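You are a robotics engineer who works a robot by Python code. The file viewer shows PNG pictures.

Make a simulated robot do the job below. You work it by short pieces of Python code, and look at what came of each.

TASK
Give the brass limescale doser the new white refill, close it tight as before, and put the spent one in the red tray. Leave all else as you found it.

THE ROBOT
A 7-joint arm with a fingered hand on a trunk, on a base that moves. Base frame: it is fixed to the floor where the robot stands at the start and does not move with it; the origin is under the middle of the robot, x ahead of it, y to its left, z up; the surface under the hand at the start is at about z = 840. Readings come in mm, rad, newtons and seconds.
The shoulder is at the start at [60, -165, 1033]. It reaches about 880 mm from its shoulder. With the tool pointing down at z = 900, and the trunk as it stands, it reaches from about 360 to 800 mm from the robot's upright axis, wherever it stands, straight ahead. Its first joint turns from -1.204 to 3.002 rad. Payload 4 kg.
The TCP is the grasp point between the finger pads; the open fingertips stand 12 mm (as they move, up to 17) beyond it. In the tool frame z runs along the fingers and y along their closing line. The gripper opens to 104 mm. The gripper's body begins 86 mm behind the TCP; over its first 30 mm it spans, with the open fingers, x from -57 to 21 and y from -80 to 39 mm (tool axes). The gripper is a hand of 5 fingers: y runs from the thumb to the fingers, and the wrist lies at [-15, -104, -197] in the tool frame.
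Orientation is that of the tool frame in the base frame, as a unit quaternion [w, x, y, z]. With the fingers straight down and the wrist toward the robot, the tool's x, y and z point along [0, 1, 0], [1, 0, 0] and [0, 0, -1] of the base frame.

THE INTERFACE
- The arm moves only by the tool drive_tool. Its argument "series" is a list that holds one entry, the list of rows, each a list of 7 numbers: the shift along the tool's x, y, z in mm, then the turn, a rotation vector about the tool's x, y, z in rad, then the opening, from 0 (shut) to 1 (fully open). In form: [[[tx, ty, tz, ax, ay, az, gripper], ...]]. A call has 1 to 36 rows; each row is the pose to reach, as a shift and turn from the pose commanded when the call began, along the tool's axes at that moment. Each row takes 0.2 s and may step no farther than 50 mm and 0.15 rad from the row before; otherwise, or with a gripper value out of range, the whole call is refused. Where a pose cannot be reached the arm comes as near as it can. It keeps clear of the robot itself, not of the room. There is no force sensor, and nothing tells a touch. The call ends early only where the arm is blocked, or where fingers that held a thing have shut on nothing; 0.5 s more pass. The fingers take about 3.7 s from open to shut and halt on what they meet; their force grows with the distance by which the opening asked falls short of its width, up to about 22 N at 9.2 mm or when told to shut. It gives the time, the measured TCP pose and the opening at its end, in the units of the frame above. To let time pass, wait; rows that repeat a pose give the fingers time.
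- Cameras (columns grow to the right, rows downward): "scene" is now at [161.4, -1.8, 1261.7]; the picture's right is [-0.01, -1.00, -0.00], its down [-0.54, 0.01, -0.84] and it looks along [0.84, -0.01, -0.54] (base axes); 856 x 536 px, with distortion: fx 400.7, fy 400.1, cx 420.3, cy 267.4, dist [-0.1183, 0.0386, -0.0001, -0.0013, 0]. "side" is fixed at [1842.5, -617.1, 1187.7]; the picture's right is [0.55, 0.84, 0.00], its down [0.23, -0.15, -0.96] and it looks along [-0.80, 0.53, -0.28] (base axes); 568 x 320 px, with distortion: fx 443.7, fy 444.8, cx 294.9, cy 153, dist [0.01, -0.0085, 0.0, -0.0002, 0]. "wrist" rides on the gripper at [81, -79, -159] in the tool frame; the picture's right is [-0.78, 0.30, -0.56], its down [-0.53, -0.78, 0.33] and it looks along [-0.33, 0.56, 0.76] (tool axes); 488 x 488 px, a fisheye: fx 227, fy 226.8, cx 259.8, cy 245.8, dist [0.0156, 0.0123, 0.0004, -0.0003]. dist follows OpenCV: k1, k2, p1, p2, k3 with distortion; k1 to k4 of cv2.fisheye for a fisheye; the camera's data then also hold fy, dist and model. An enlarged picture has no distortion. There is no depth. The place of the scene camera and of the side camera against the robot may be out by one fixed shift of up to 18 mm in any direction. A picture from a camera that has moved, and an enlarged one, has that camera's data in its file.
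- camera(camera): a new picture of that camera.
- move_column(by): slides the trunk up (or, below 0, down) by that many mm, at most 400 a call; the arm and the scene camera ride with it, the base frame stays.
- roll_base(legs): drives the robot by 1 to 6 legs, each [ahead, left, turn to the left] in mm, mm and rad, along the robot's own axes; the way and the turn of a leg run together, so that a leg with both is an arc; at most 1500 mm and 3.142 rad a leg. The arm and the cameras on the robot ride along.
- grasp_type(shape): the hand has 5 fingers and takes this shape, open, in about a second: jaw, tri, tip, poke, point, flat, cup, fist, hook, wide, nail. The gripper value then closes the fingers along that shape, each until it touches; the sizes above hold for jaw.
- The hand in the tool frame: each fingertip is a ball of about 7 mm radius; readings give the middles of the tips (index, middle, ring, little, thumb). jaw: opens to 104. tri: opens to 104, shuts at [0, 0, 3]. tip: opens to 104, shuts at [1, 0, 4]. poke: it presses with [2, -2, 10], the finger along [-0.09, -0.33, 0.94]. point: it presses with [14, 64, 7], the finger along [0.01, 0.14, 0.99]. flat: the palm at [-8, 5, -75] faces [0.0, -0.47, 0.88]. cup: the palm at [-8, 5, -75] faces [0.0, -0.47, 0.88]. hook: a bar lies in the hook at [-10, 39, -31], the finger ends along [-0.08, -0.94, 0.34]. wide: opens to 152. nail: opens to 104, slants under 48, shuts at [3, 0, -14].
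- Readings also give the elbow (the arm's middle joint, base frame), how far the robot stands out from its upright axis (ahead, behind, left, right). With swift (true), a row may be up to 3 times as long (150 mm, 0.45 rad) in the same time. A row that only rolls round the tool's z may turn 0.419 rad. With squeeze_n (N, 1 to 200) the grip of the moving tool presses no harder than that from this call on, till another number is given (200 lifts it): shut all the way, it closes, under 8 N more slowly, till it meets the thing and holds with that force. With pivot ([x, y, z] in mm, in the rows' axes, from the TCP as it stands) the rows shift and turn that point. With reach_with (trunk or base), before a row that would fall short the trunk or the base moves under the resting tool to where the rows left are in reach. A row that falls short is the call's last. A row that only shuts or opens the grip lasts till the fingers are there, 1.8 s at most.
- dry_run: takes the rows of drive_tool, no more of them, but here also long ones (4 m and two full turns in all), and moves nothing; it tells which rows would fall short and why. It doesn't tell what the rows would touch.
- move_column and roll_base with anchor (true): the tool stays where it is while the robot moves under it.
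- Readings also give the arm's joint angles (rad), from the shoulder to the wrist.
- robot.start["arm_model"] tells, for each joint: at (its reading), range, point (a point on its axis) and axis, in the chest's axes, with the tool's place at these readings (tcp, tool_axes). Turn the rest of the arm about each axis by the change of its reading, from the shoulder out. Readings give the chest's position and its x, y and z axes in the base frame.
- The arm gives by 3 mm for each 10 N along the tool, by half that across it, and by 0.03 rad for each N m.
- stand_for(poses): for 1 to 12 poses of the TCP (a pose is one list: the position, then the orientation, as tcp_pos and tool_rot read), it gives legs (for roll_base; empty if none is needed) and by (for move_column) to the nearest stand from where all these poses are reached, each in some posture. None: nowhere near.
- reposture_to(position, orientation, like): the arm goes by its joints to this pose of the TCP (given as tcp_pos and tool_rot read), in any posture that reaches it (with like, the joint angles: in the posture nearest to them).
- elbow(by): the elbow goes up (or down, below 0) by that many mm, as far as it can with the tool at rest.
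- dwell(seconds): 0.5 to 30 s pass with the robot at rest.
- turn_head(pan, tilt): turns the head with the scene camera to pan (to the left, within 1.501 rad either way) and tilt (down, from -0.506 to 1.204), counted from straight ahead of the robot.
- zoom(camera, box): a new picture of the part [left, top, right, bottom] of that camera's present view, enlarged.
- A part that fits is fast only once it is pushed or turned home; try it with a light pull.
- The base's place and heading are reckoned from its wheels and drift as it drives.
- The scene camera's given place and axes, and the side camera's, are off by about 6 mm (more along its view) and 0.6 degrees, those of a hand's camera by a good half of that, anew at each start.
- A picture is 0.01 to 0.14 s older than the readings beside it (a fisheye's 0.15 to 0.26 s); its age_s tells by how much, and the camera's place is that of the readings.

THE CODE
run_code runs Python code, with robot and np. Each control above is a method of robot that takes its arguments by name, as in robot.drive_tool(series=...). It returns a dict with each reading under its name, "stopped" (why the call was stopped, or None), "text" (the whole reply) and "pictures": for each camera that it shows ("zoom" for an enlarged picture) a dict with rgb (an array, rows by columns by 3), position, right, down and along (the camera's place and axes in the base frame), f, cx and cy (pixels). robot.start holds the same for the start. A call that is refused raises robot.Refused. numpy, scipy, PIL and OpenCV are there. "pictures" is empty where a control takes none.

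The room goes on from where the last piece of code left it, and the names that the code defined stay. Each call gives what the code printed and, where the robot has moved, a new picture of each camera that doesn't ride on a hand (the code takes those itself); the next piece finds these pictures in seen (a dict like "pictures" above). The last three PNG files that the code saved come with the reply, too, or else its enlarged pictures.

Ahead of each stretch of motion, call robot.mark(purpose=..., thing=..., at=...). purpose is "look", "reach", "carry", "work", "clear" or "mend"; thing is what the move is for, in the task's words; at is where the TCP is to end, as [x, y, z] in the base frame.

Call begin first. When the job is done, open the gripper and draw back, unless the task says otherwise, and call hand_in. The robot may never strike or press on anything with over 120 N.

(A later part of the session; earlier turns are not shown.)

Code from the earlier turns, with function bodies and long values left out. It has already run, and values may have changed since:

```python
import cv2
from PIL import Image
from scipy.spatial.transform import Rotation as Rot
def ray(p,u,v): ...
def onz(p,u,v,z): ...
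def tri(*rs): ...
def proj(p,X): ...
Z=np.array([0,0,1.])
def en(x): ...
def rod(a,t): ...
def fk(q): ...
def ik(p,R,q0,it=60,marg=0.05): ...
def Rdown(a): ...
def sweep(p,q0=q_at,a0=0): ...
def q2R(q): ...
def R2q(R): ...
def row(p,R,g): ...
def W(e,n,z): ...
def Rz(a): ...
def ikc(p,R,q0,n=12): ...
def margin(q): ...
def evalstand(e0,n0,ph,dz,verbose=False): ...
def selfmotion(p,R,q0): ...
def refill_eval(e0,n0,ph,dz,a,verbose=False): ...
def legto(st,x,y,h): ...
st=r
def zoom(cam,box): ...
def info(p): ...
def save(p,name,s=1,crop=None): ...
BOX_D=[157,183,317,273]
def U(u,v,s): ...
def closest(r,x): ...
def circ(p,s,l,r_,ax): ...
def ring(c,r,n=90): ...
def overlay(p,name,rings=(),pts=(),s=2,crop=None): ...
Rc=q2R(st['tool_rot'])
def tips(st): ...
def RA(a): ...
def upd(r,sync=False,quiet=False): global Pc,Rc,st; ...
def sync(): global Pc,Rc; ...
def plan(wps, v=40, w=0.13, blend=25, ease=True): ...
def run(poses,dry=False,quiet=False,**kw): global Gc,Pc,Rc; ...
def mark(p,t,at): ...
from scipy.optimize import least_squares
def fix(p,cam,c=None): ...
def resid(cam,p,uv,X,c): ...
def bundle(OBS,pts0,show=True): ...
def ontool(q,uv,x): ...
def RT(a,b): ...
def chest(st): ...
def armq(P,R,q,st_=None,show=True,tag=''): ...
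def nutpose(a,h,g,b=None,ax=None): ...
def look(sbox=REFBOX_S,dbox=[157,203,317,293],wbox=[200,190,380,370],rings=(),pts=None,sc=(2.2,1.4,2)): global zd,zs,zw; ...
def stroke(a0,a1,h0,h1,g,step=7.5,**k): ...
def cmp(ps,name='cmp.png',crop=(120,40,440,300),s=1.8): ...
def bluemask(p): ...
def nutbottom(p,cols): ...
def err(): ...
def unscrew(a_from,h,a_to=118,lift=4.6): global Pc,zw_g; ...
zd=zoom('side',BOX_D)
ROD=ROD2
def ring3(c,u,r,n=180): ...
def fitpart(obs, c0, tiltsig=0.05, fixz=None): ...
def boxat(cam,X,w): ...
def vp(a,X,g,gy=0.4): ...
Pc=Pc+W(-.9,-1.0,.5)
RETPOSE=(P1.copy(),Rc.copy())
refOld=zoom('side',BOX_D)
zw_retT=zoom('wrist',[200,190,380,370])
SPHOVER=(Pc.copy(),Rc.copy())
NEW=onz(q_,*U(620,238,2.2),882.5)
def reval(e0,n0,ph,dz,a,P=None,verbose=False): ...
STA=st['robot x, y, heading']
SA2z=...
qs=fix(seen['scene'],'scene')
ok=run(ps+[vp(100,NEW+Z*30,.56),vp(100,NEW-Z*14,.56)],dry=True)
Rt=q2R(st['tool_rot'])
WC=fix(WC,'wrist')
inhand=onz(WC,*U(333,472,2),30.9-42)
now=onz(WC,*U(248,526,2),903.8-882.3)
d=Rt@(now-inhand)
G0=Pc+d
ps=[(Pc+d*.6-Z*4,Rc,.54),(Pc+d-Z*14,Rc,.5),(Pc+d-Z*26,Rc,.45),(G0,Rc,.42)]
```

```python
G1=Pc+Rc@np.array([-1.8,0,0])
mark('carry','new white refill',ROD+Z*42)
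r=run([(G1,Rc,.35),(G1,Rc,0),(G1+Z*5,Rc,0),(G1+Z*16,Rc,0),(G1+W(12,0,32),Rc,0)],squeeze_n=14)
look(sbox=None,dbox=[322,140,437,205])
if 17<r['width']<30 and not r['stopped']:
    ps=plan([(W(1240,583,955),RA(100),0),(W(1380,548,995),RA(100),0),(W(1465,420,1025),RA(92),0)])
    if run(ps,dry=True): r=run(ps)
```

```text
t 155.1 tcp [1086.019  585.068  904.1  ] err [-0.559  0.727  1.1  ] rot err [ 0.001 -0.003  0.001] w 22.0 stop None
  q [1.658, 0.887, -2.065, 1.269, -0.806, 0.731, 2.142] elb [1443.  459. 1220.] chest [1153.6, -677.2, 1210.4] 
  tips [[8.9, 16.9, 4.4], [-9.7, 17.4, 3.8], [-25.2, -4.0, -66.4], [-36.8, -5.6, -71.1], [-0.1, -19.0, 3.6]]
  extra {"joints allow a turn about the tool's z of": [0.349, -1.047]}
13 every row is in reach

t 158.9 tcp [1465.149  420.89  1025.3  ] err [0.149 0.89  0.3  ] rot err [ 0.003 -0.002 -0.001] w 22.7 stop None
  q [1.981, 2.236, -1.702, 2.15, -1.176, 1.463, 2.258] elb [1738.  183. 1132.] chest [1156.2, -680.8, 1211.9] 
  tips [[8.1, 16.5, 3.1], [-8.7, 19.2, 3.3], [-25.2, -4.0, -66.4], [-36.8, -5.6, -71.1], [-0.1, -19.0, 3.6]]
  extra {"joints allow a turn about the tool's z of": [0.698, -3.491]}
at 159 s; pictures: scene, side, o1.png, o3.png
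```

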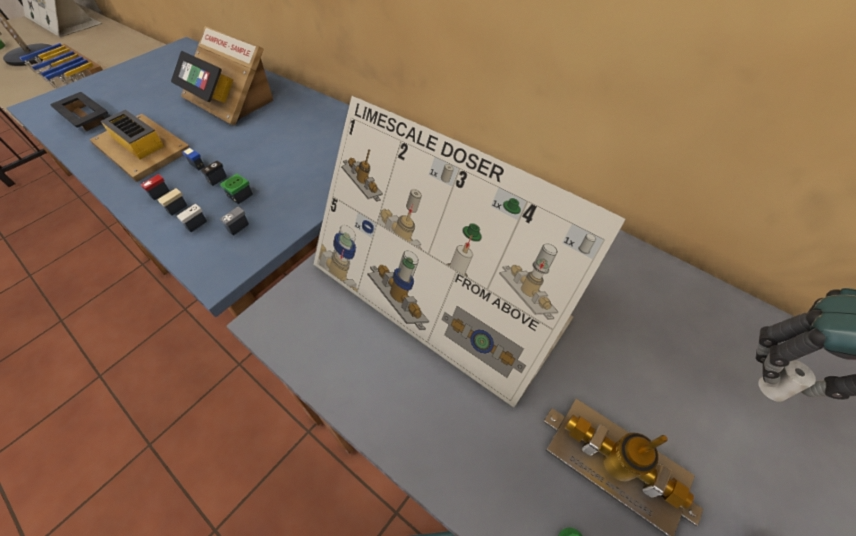

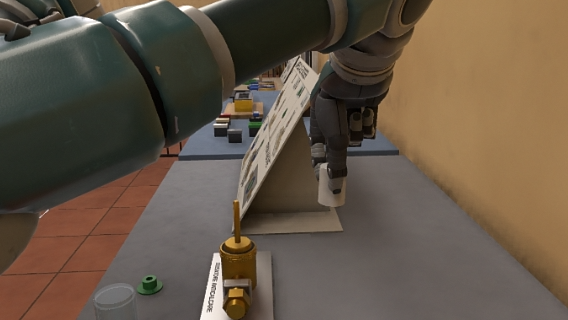

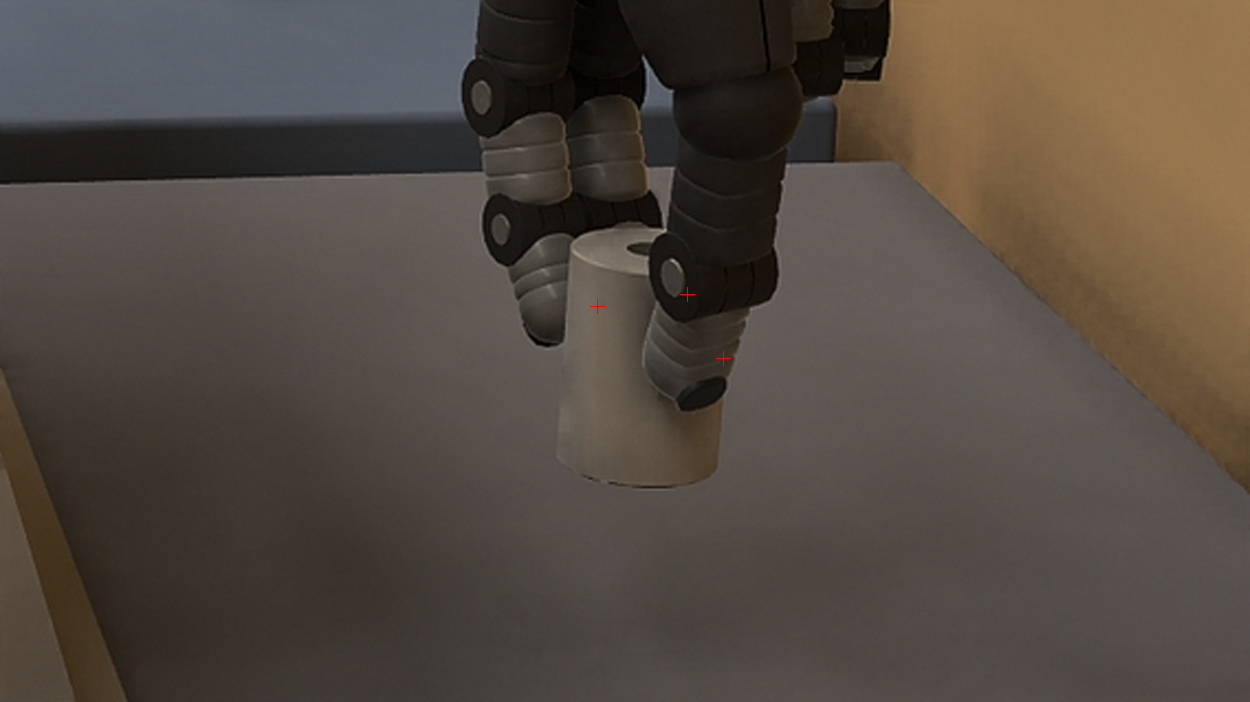

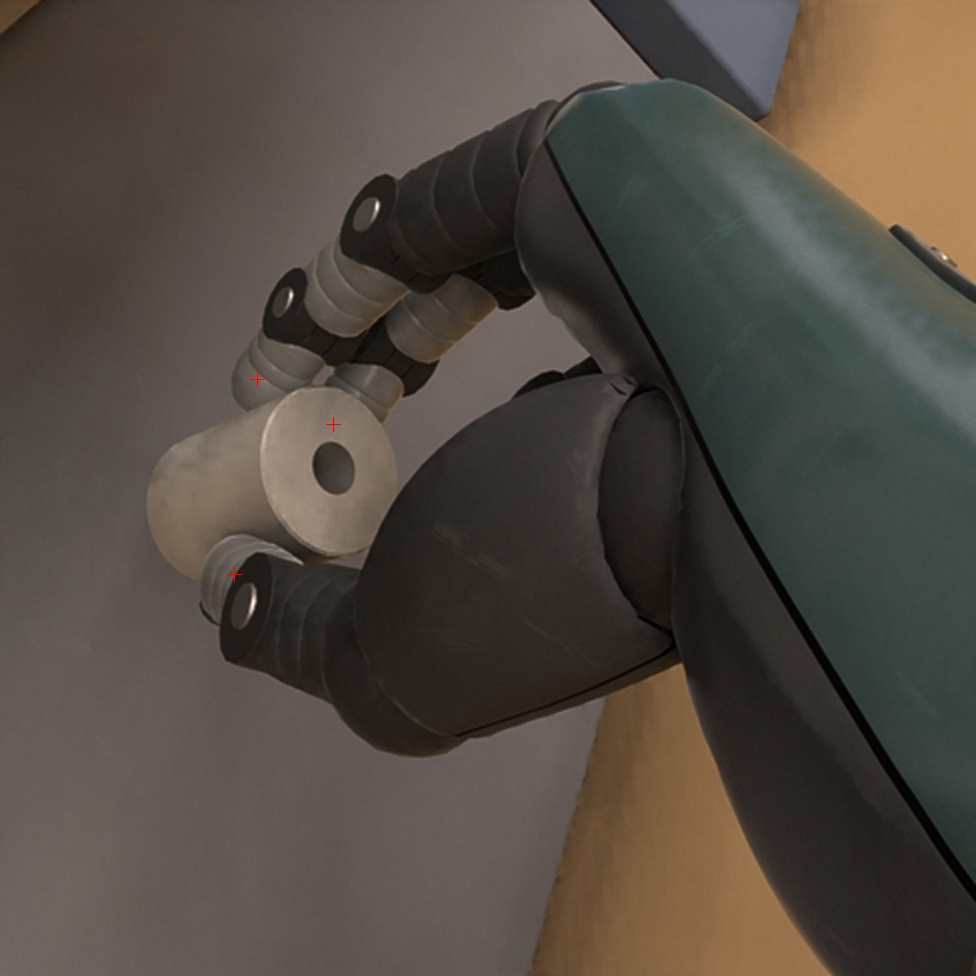

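```python
leg=legto(st,*STA);print(leg)
r=robot.roll_base(legs=[leg],anchor=True);upd(r,sync=True);print(en(list(st['robot x, y, heading'][:2])+[0]),st['robot x, y, heading'],STA)
SB2z=zoom('scene',[330,235,610,410]);stB=st
if not r['stopped']:
    ps=plan([(SPHOVER[0]+W(10,14,3),RA(90),0),(SPHOVER[0]+W(-.7,-1.2,-3),RA(90),0,20)],v=35)
    if run(ps,dry=True): r=run(ps)
look(sbox=[340,192,472,284],dbox=[167,150,307,238],rings=[(ROD+Z*(70-17.3),15),(ROD+Z*10.8,15),(ROD-Z*59.5,16.5)])
```

```text
[-171.1380194903561, 30.98494919541916, -0.768]
t 165.5 tcp [1447.25  421.83 1025.7 ] err [-17.75   1.83   0.7 ] rot err [ 0.001 -0.003  0.022] w 21.7 stop None
  q [1.731, 0.565, -1.841, 1.112, -0.763, 1.204, 1.902] elb [1695.  155. 1254.] chest [1103.3, -841.4, 1211.4] 
  tips [[8.9, 17.3, 4.5], [-8.7, 19.2, 3.3], [-25.2, -4.0, -66.4], [-36.8, -5.6, -71.1], [-0.1, -19.0, 3.6]]
[1372.672 -202.277    0.   ] [1102.5, -842.4, 1.081] [1105.0, -842.2, 1.06]
6 every row is in reach

t 167.9 tcp [1386.374  304.964 1012.3  ] err [ 1.242 -0.729  0.488] rot err [0.001 0.006 0.   ] w 21.7 stop None
  q [1.838, 0.709, -1.941, 1.723, -0.929, 0.845, 2.321] elb [1734.  125. 1279.] chest [1103.3, -841.8, 1211.4] 
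  tips [[8.9, 17.3, 4.5], [-9.4, 18.0, 4.4], [-25.2, -4.0, -66.4], [-36.8, -5.6, -71.1], [1.9, -19.2, 2.5]]
  extra {"joints allow a turn about the tool's z of": [0.524, -5.585]}
at 168 s; pictures: scene, side, o1.png, o2.png, o3.png
```

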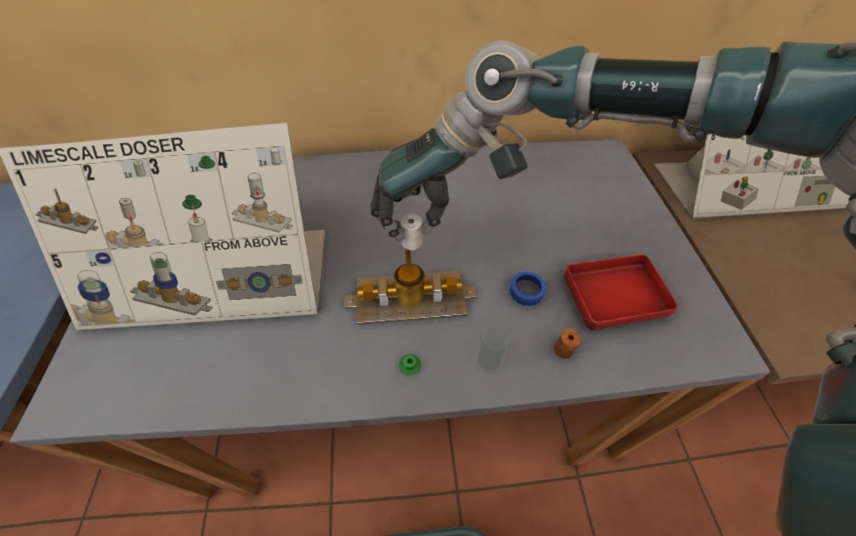

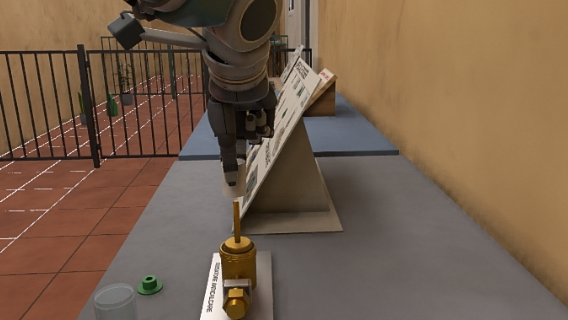

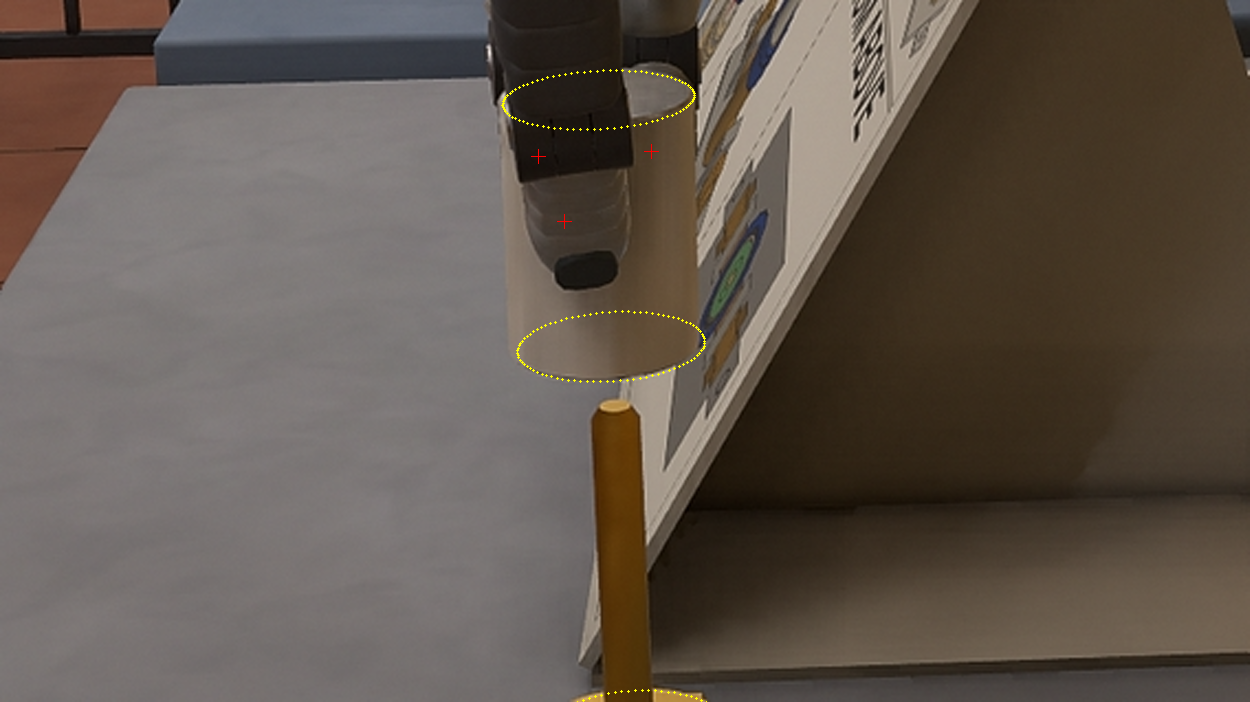

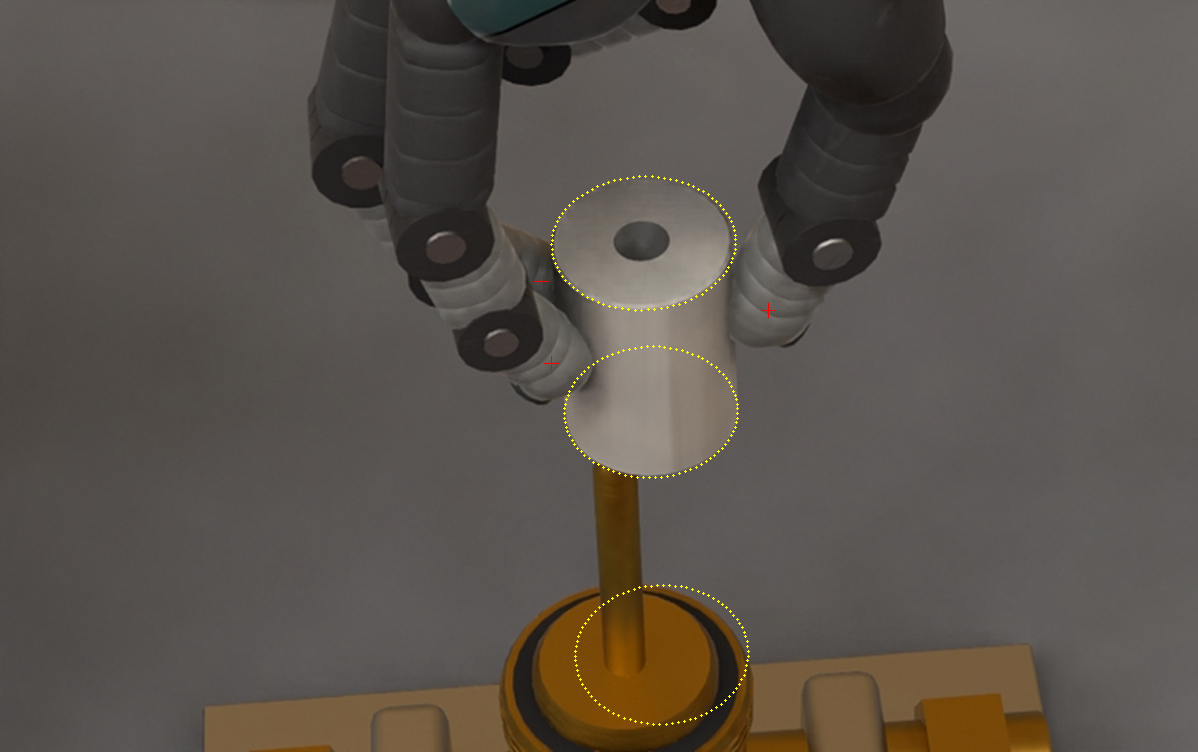

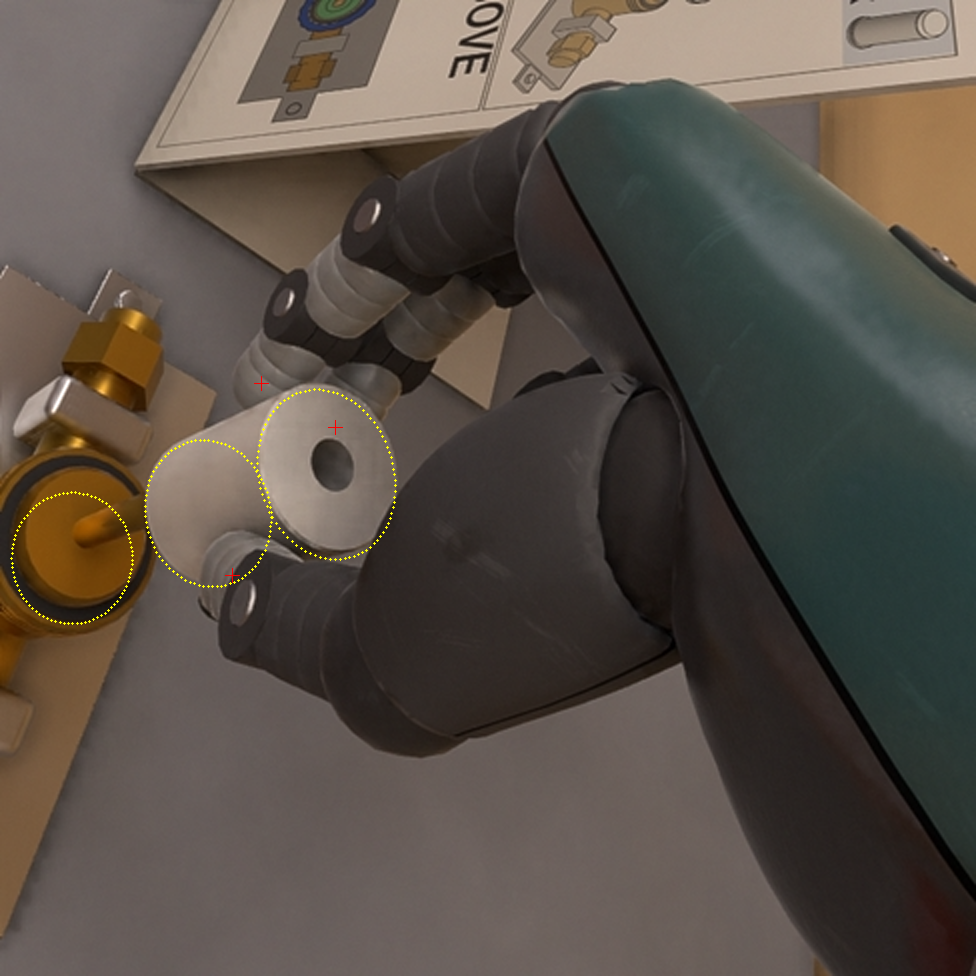

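```python
def match(a,b,uv,hw=14,sr=40):
    ga=cv2.cvtColor(a['rgb'],cv2.COLOR_RGB2LAB).astype(np.float32);gb=cv2.cvtColor(b['rgb'],cv2.COLOR_RGB2LAB).astype(np.float32)
    u,v=uv;t=ga[v-hw:v+hw+1,u-hw:u+hw+1];x0,y0=max(u-hw-sr,0),max(v-hw-sr,0)
    m=cv2.matchTemplate(gb[y0:v+hw+sr,x0:u+hw+sr],t,cv2.TM_CCOEFF_NORMED);_,s,_,(i,j)=cv2.minMaxLoc(m)
    dx=.5*(m[j,i-1]-m[j,i+1])/(m[j,i-1]-2*m[j,i]+m[j,i+1]);dy=.5*(m[j-1,i]-m[j+1,i])/(m[j-1,i]-2*m[j,i]+m[j+1,i])
    return (x0+i+dx+hw,y0+j+dy+hw),s
Aa=[];Bb=[]
for uv,z_ in [((222,48),970),((52,203),848),((407,171),848),((74,268),847),((398,240),847),((230,383),856),((715,311),883),((560,200),858),((228,122),910)]:
    m,s=match(SA2z,SB2z,uv);a=onz(fix(SA2z,'scene'),*uv,z_);b=onz(fix(SB2z,'scene'),*m,z_);print(round(s,2),en(a),en(a-b));Aa.append(a);Bb.append(b)
Aa=np.array(Aa);Bb=np.array(Bb)
s=least_squares(lambda x:((Bb-ROD)@Rz(x[2]).T+ROD+[x[0],x[1],0]-Aa).ravel(),[0,0,0]);print(s.x,en([s.x[0],s.x[1],0]),np.abs(s.fun).max())
DR=Rz(s.x[2]);DT=ROD+np.array([s.x[0],s.x[1],0])-DR@ROD
fix0=fix
def fix(p,cam,c=None):
    q=fix0(p,cam,c)
    if cam!='side':
        q['position']=DR@q['position']+DT
        for k in ('right','down','along'): q[k]=DR@q[k]
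    return q
def toworld(r):
    r=dict(r);r['tcp_pos']=list(DR@np.array(r['tcp_pos'])+DT);r['tool_rot']=R2q(DR@q2R(r['tool_rot']));return r
upd0=upd
def upd(r,sync=False,quiet=False): upd0(toworld(r),sync,quiet)
def mark(p,t,at): robot.mark(purpose=p,thing=t,at=[float(v) for v in DR.T@(np.array(at)-DT)])
st=toworld(st);Pc=DR@Pc+DT;Rc=DR@Rc
qd,qs=fix(zd,'side'),fix(zs,'scene')
c,u=fitpart([(qs,1.4,41.7,0,[(641,241)]),(qs,1.4,0,15,[(566,412),(738,410),(650,476),(600,464),(705,460)]),
 (qd,2.2,0,15,[(510,350),(700,342),(610,380),(550,375),(670,367)]),(qd,2.2,41.7,15,[(499,102),(693,94),(650,121)])],ROD+Z*11)
print(en(c-ROD))
def ovl(q,name,polys,s,crop=None):
    im=cv2.resize(q['rgb'],None,fx=s,fy=s,interpolation=cv2.INTER_CUBIC).copy()
    for k,P in enumerate(polys):
        for u_,v_ in (proj(q,P)+.5)*s-.5: cv2.circle(im,(int(round(u_)),int(round(v_))),1,(255,255,0),-1)
    if crop: im=im[crop[1]:crop[3],crop[0]:crop[2]]
    Image.fromarray(im).save(name)
pol=[ring3(c,u,15,40),ring3(c+u*41.7,u,15,40),ring3(ROD-Z*59.3,Z,16.2,40),ring3(ROD,Z,2.4,12)]
ovl(qd,'o1.png',pol,3.3,(600,0,1250,1050));ovl(qs,'o2.png',pol,2,(600,150,1250,1074))
```

```text
0.99 [1385.956  307.553  970.   ] [7.337 1.648 0.   ]
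0.9 [1284.966  307.507  848.   ] [7.001 2.893 0.   ]
0.89 [1485.596  307.343  848.   ] [7.219 0.25  0.   ]
0.97 [1297.157  265.346  847.   ] [6.608 2.773 0.   ]
0.87 [1473.3    263.884  847.   ] [5.727 0.282 0.   ]
0.99 [1375.7   186.91  856.  ] [5.728 1.609 0.   ]
0.98 [1614.299  187.288  883.   ] [ 5.72  -1.415  0.   ]
0.98 [1563.492  273.01   858.   ] [ 6.931 -0.651  0.   ]
0.96 [1386.29   307.265  910.   ] [7.292 1.417 0.   ]
[ 6.966 -2.192 -0.013] [7.156 1.46  0.   ] 0.8035356071698061
centre [1392.732  307.291  983.539] tilt deg [-0.806  0.482] rms 0.2829812048384819
[ 7.199 -0.402 13.427]
at 168 s; pictures: o1.png, o2.png
```

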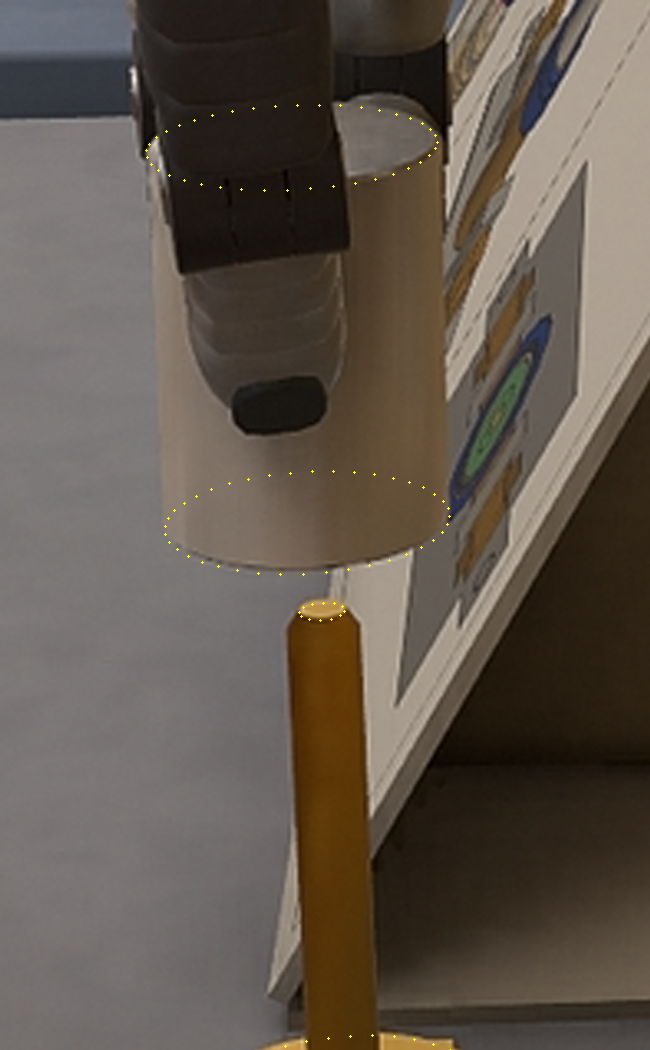

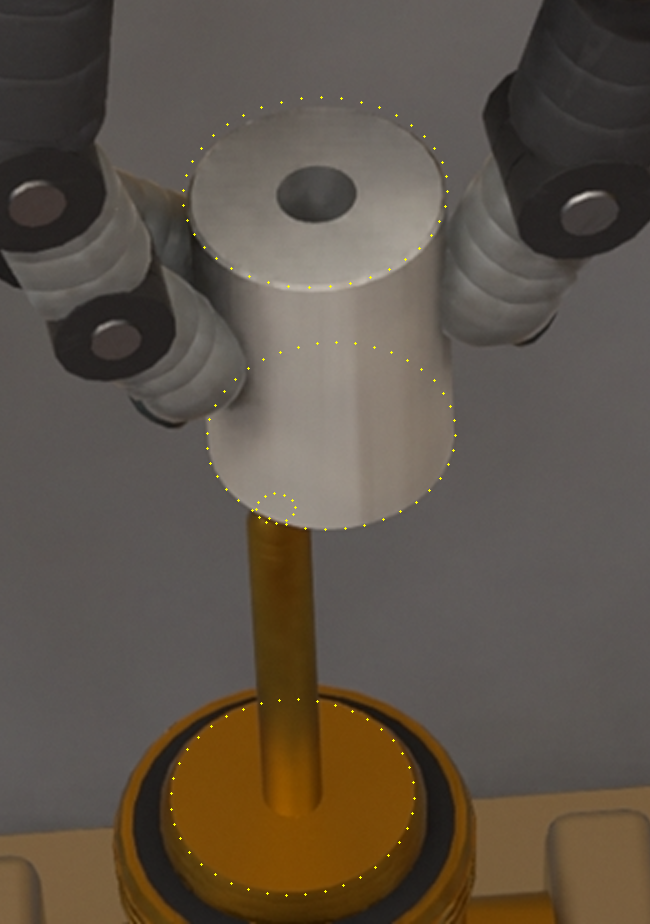

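```python
def aligned(c,u,target,k=1.0):
    dR=Rot.from_rotvec(np.cross(u,Z)*k).as_matrix()
    return np.array(target)+dR@(Pc-c),dR@Rc
AX=ROD+W(.3,0,0)
P0,R0_=aligned(c,u,AX,0.8)   # TCP pose with the refill's bottom level with the rod top
mark('work','new white refill',P0-Z*59.5)
r=run([(P0+Z*z_,R0_,0) for z_ in (9,5,1.5,-2,-6,-10)])
look(sbox=[345,202,477,294],dbox=[167,165,307,253],rings=[(ROD+Z*31.7,15),(ROD-Z*10,15),(ROD-Z*59.5,16.5)])
```

```text
t 169.4 tcp [1386.994  308.369  987.6  ] err [ 1.313  0.998 -0.786] rot err [ 0.002  0.002 -0.001] w 21.7 stop None
  q [1.794, 0.695, -1.955, 1.719, -0.953, 0.792, 2.307] elb [1734.  129. 1265.] chest [1103.3, -841.7, 1211.4] 
  tips [[8.9, 17.3, 4.5], [-9.4, 18.0, 4.4], [-25.2, -4.0, -66.4], [-36.8, -5.6, -71.1], [1.9, -19.2, 2.5]]
  extra {"joints allow a turn about the tool's z of": [0.524, -5.585]}
at 169 s; pictures: scene, side, o1.png, o2.png, o3.png
```

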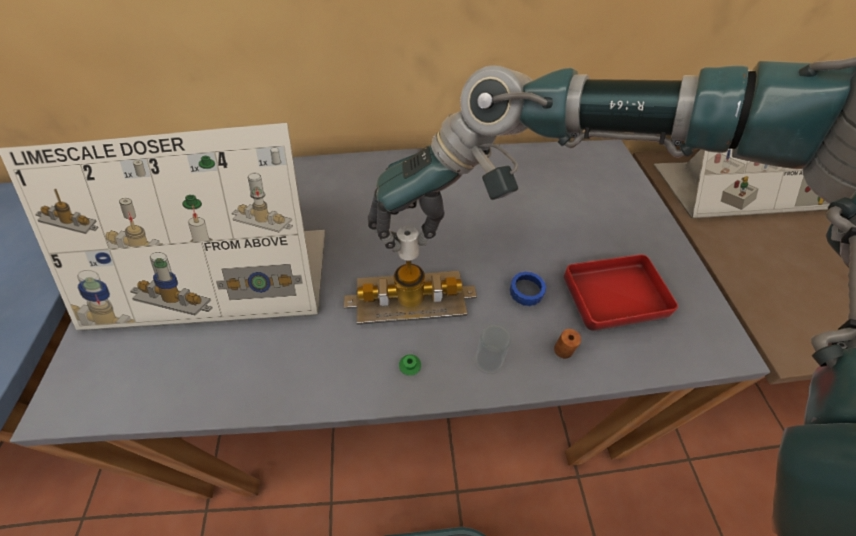

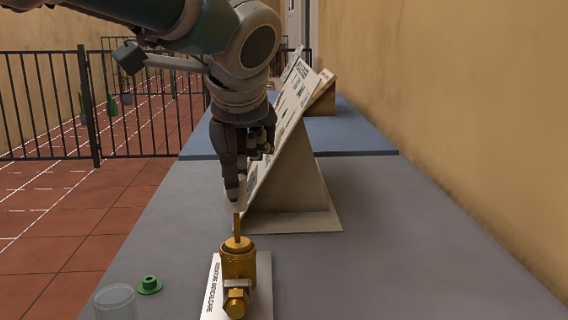

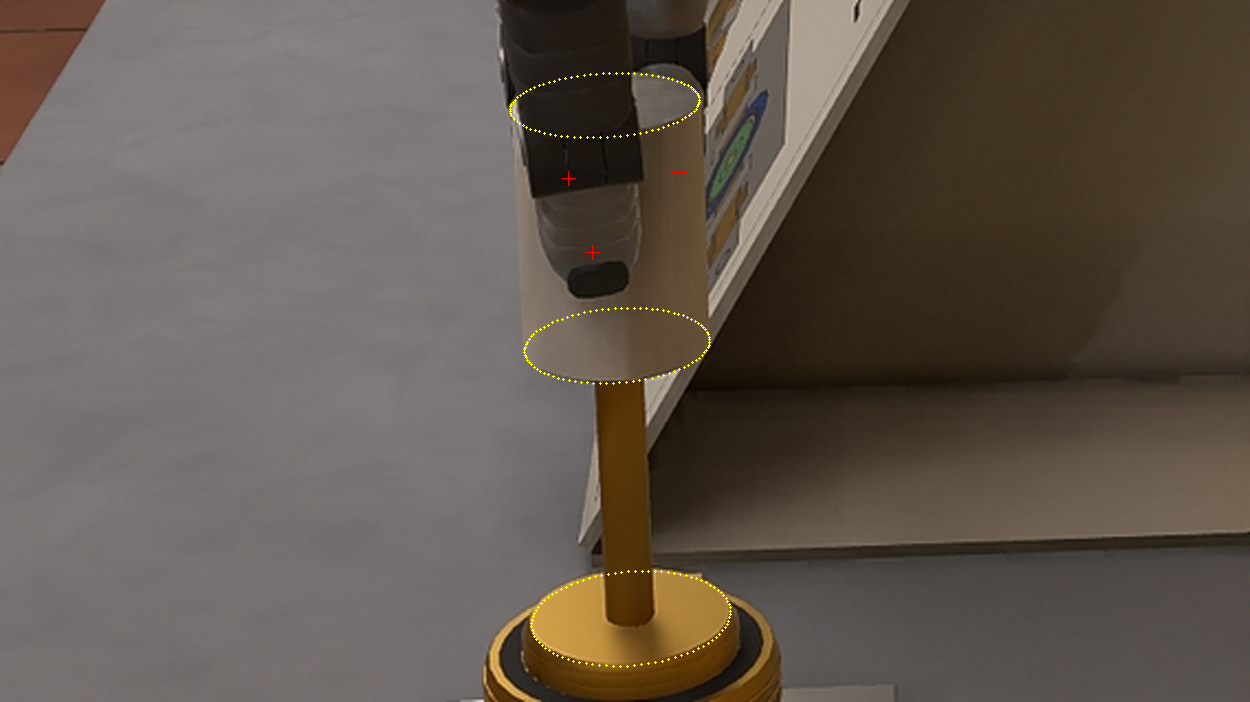

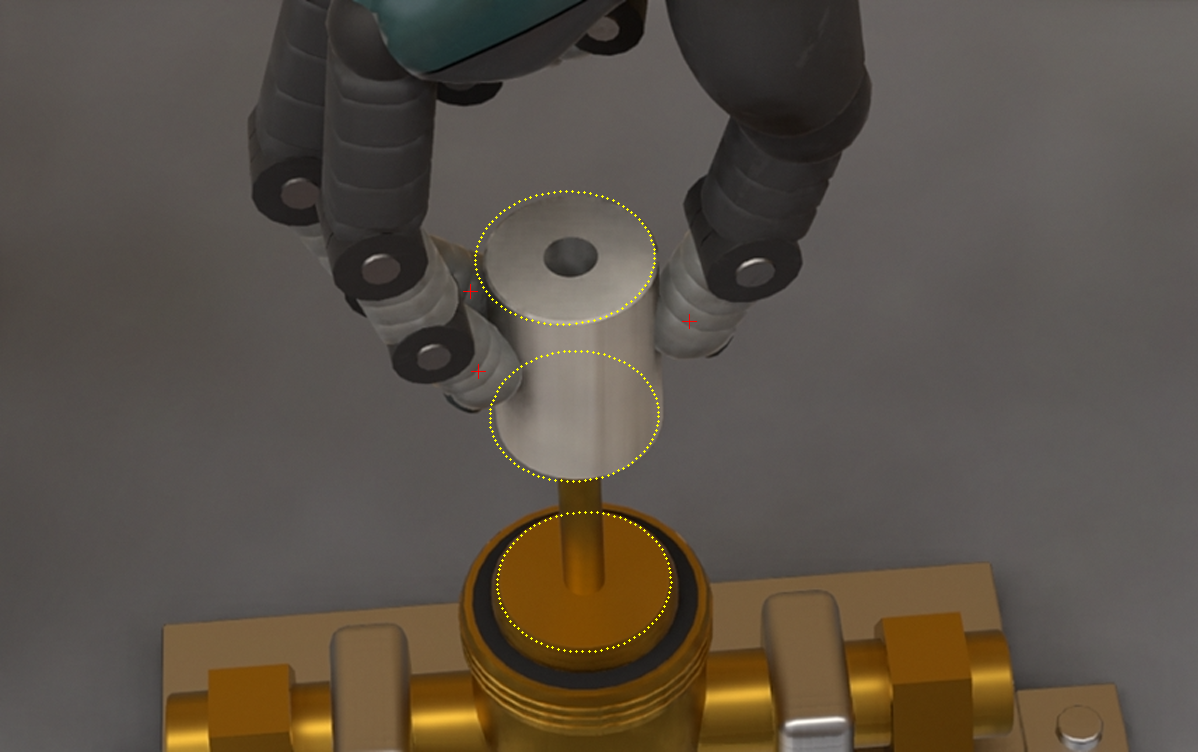

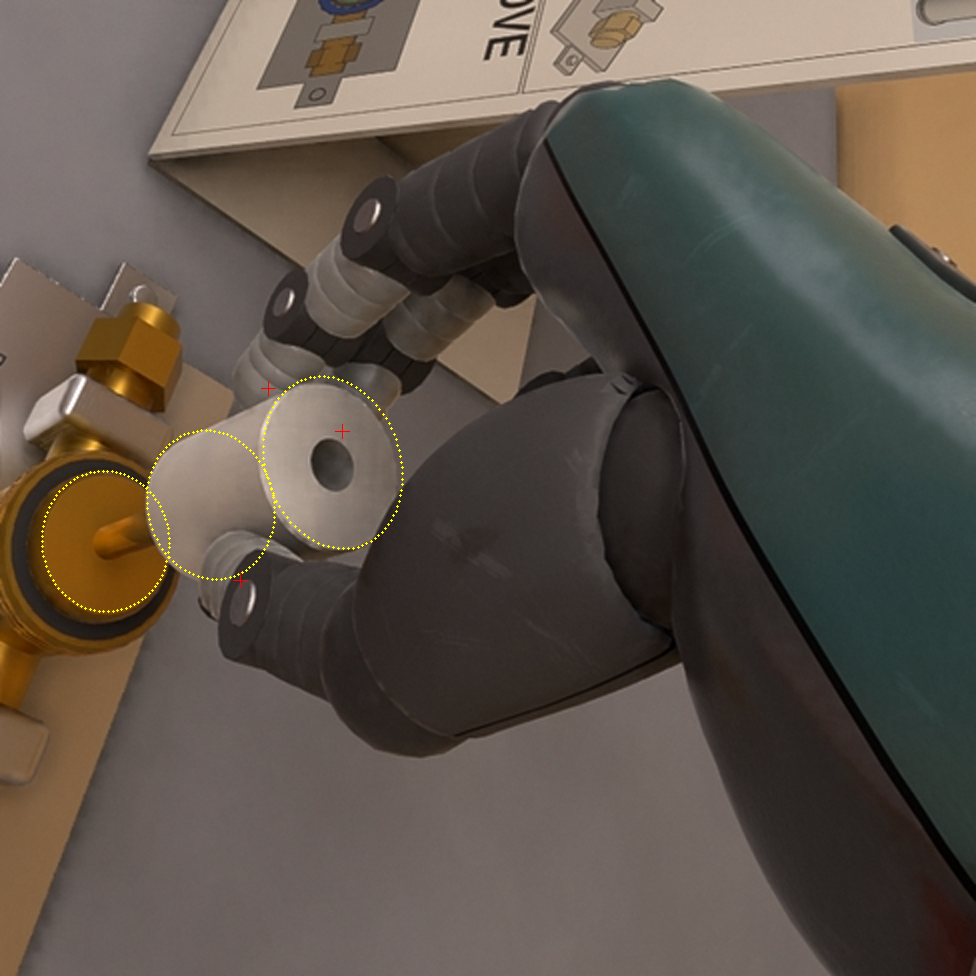

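```python
P0=P0+W(-.4,0,0)
r=run([(P0+Z*z_,R0_,0) for z_ in (-16,-25,-34,-43,-51,-56,-59,-61.5)])
look(sbox=[345,222,477,314],dbox=BOX_D,rings=[(ROD-Z*17.6,15),(ROD-Z*59.5,15)])
cmp([refOld,zd],crop=(200,20,380,300),s=3.4)
```

```text
t 171.2 tcp [1386.126  305.972  939.9  ] err [ 0.844 -1.399  3.014] rot err [0.004 0.006 0.001] w 22.2 stop None
  q [1.705, 0.679, -1.983, 1.698, -0.993, 0.717, 2.269] elb [1728.  135. 1241.] chest [1103.0, -842.9, 1211.1] 
  tips [[8.9, 17.3, 4.5], [-9.4, 18.0, 4.4], [-25.2, -4.0, -66.4], [-36.8, -5.6, -71.1], [-0.4, -19.0, 2.9]]
  extra {"joints allow a turn about the tool's z of": [0.349, -5.585]}
at 171 s; pictures: scene, side, o2.png, o3.png, cmp.png
```

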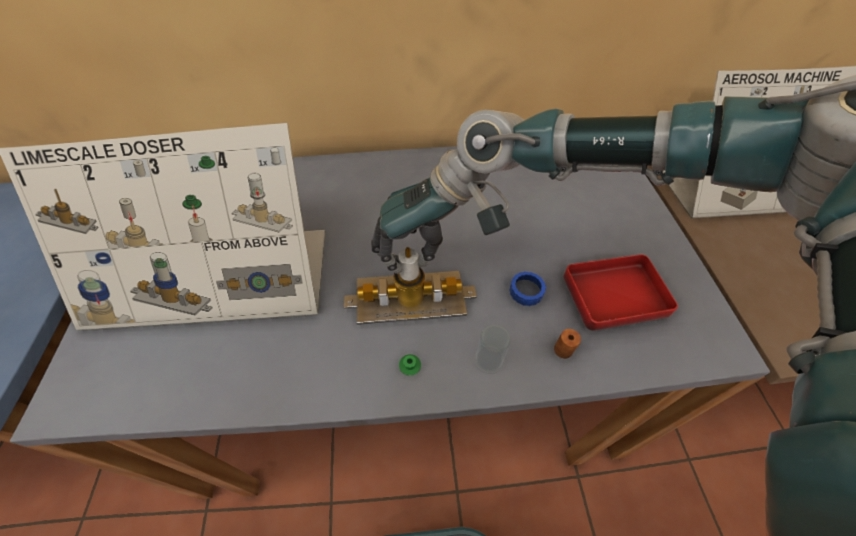

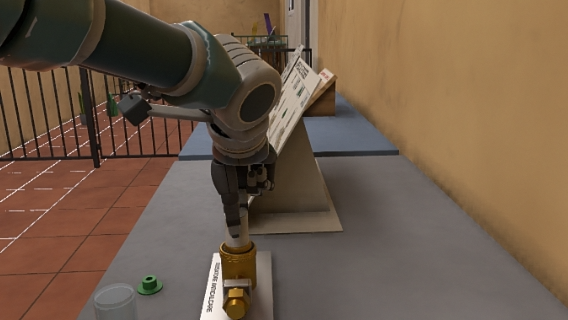

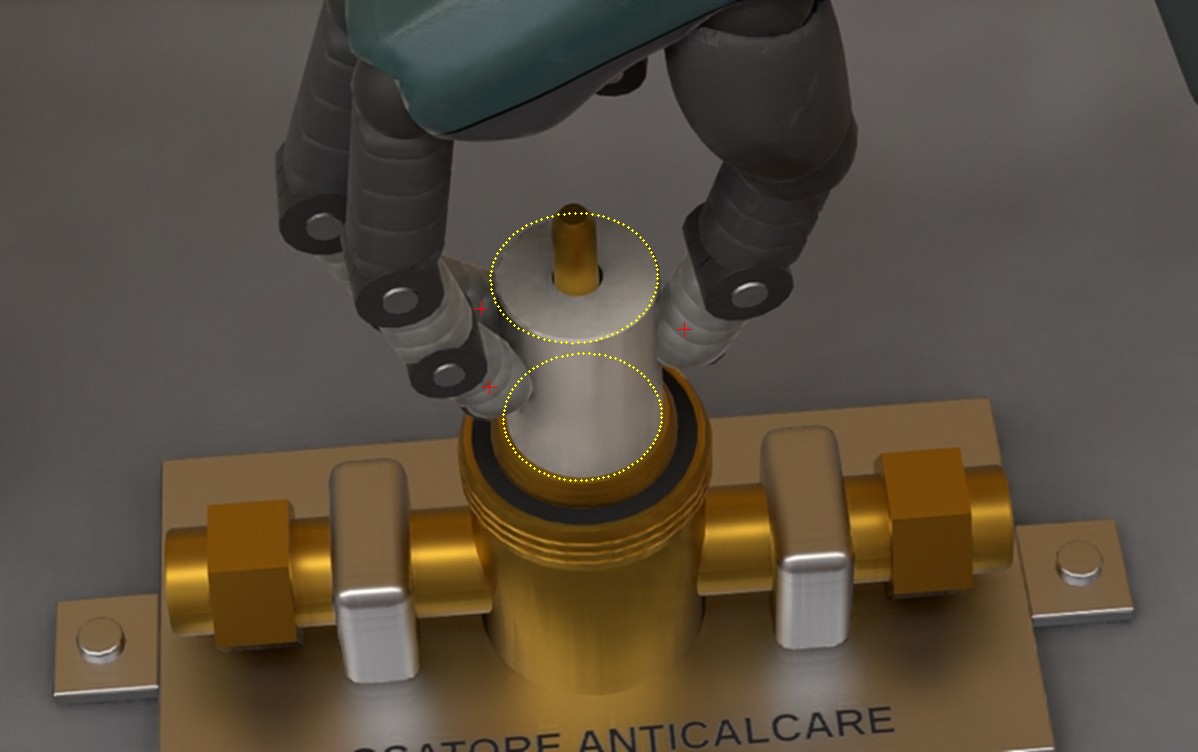

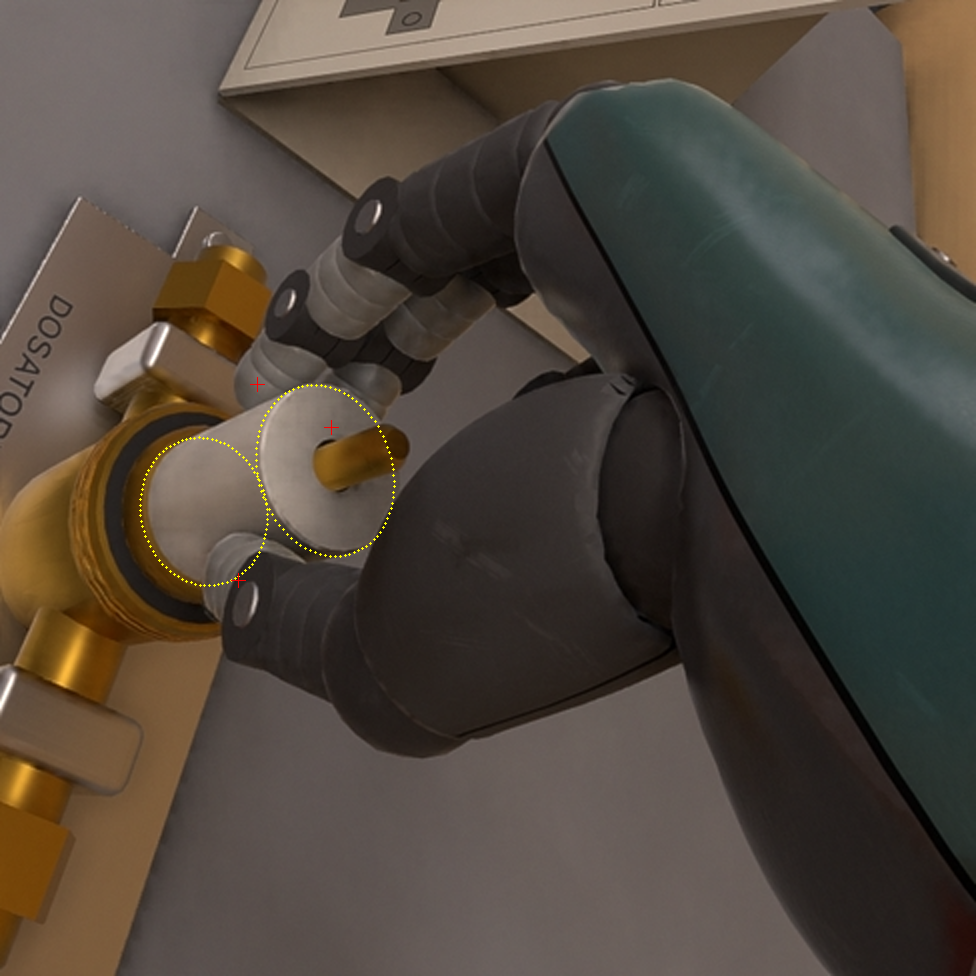

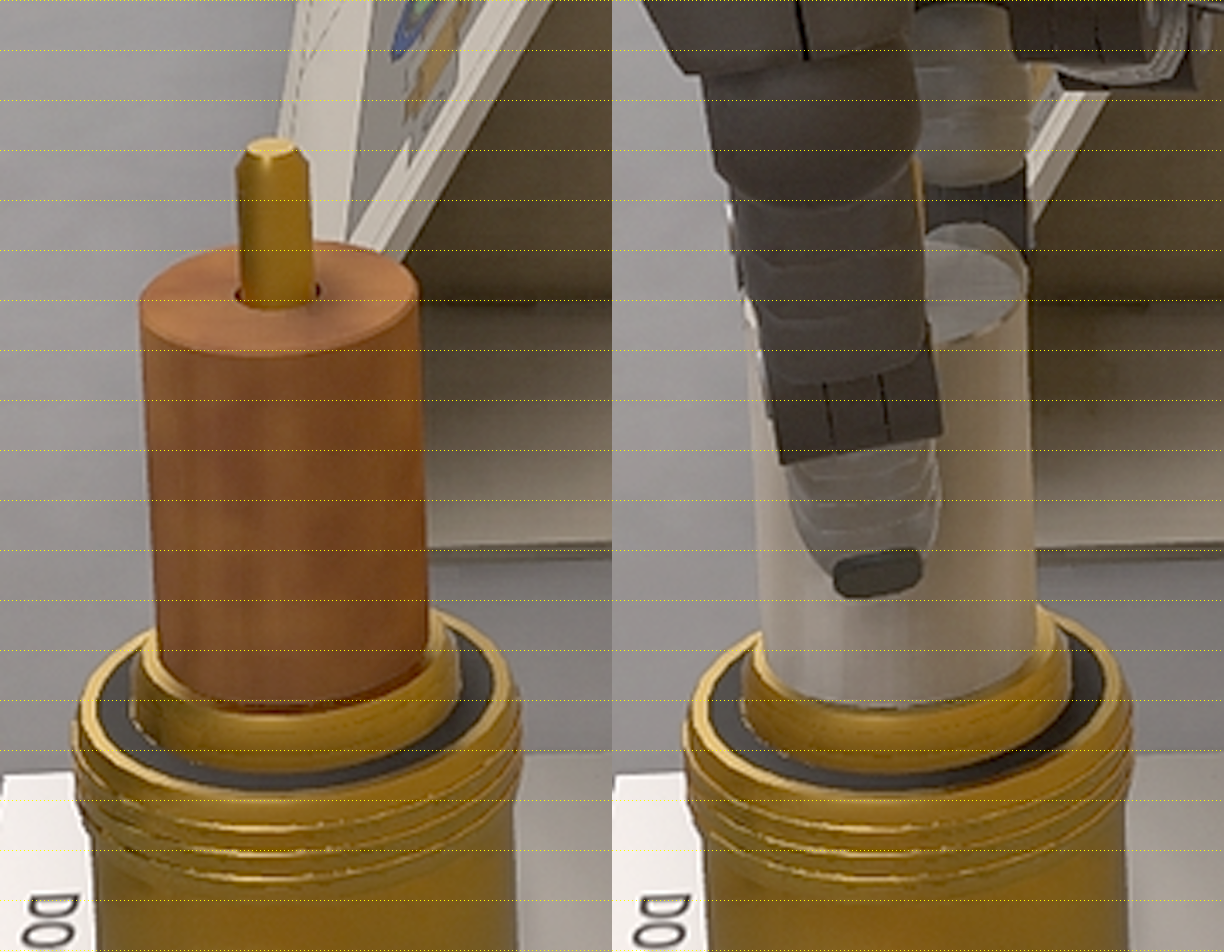

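```python
mark('clear','new white refill',Pc+Z*55)
r=run([(Pc+Z*1.0,Rc,0),(Pc+Z*1.0,Rc,.39),(Pc+Z*12,Rc,.39),(Pc+Z*36,RA(90),.39),(Pc+Z*54,RA(90),.39)],quiet=True)
mark('reach','green retainer',RETPOSE[0])
RP=RETPOSE[0]
ps=plan([(Pc+W(-2,-45,3),RA(90),.37),(RP+W(1,10,75),RA(90),.34),(RP+Z*22,RA(90),.32,30),(RP+Z*1.0,RA(90),.32,10)])
if run(ps,dry=True): r=run(ps)
look(sbox=None,dbox=boxat('side',RP+Z*1.9,95))
cmp([zw_retT,zw],crop=(60,130,240,350),s=4)
```

```text
9 every row is in reach

t 175.5 tcp [1376.359  183.898  855.4  ] err [ 1.359 -1.102 -0.2  ] rot err [-0.002  0.004  0.005] w 33.7 stop None
  q [1.723, 0.661, -2.295, 2.04, -1.44, 0.333, 2.693] elb [1725.  137. 1242.] chest [1101.7, -842.4, 1213.4] 
  tips [[9.0, 22.7, 3.6], [-8.4, 21.9, 3.2], [-24.7, -7.1, -55.6], [-36.1, -8.8, -61.2], [0.6, -25.0, 3.0]]
  extra {"joints allow a turn about the tool's z of": [0.0, -5.934]}
at 176 s; pictures: scene, side, o1.png, o3.png, cmp.png
```

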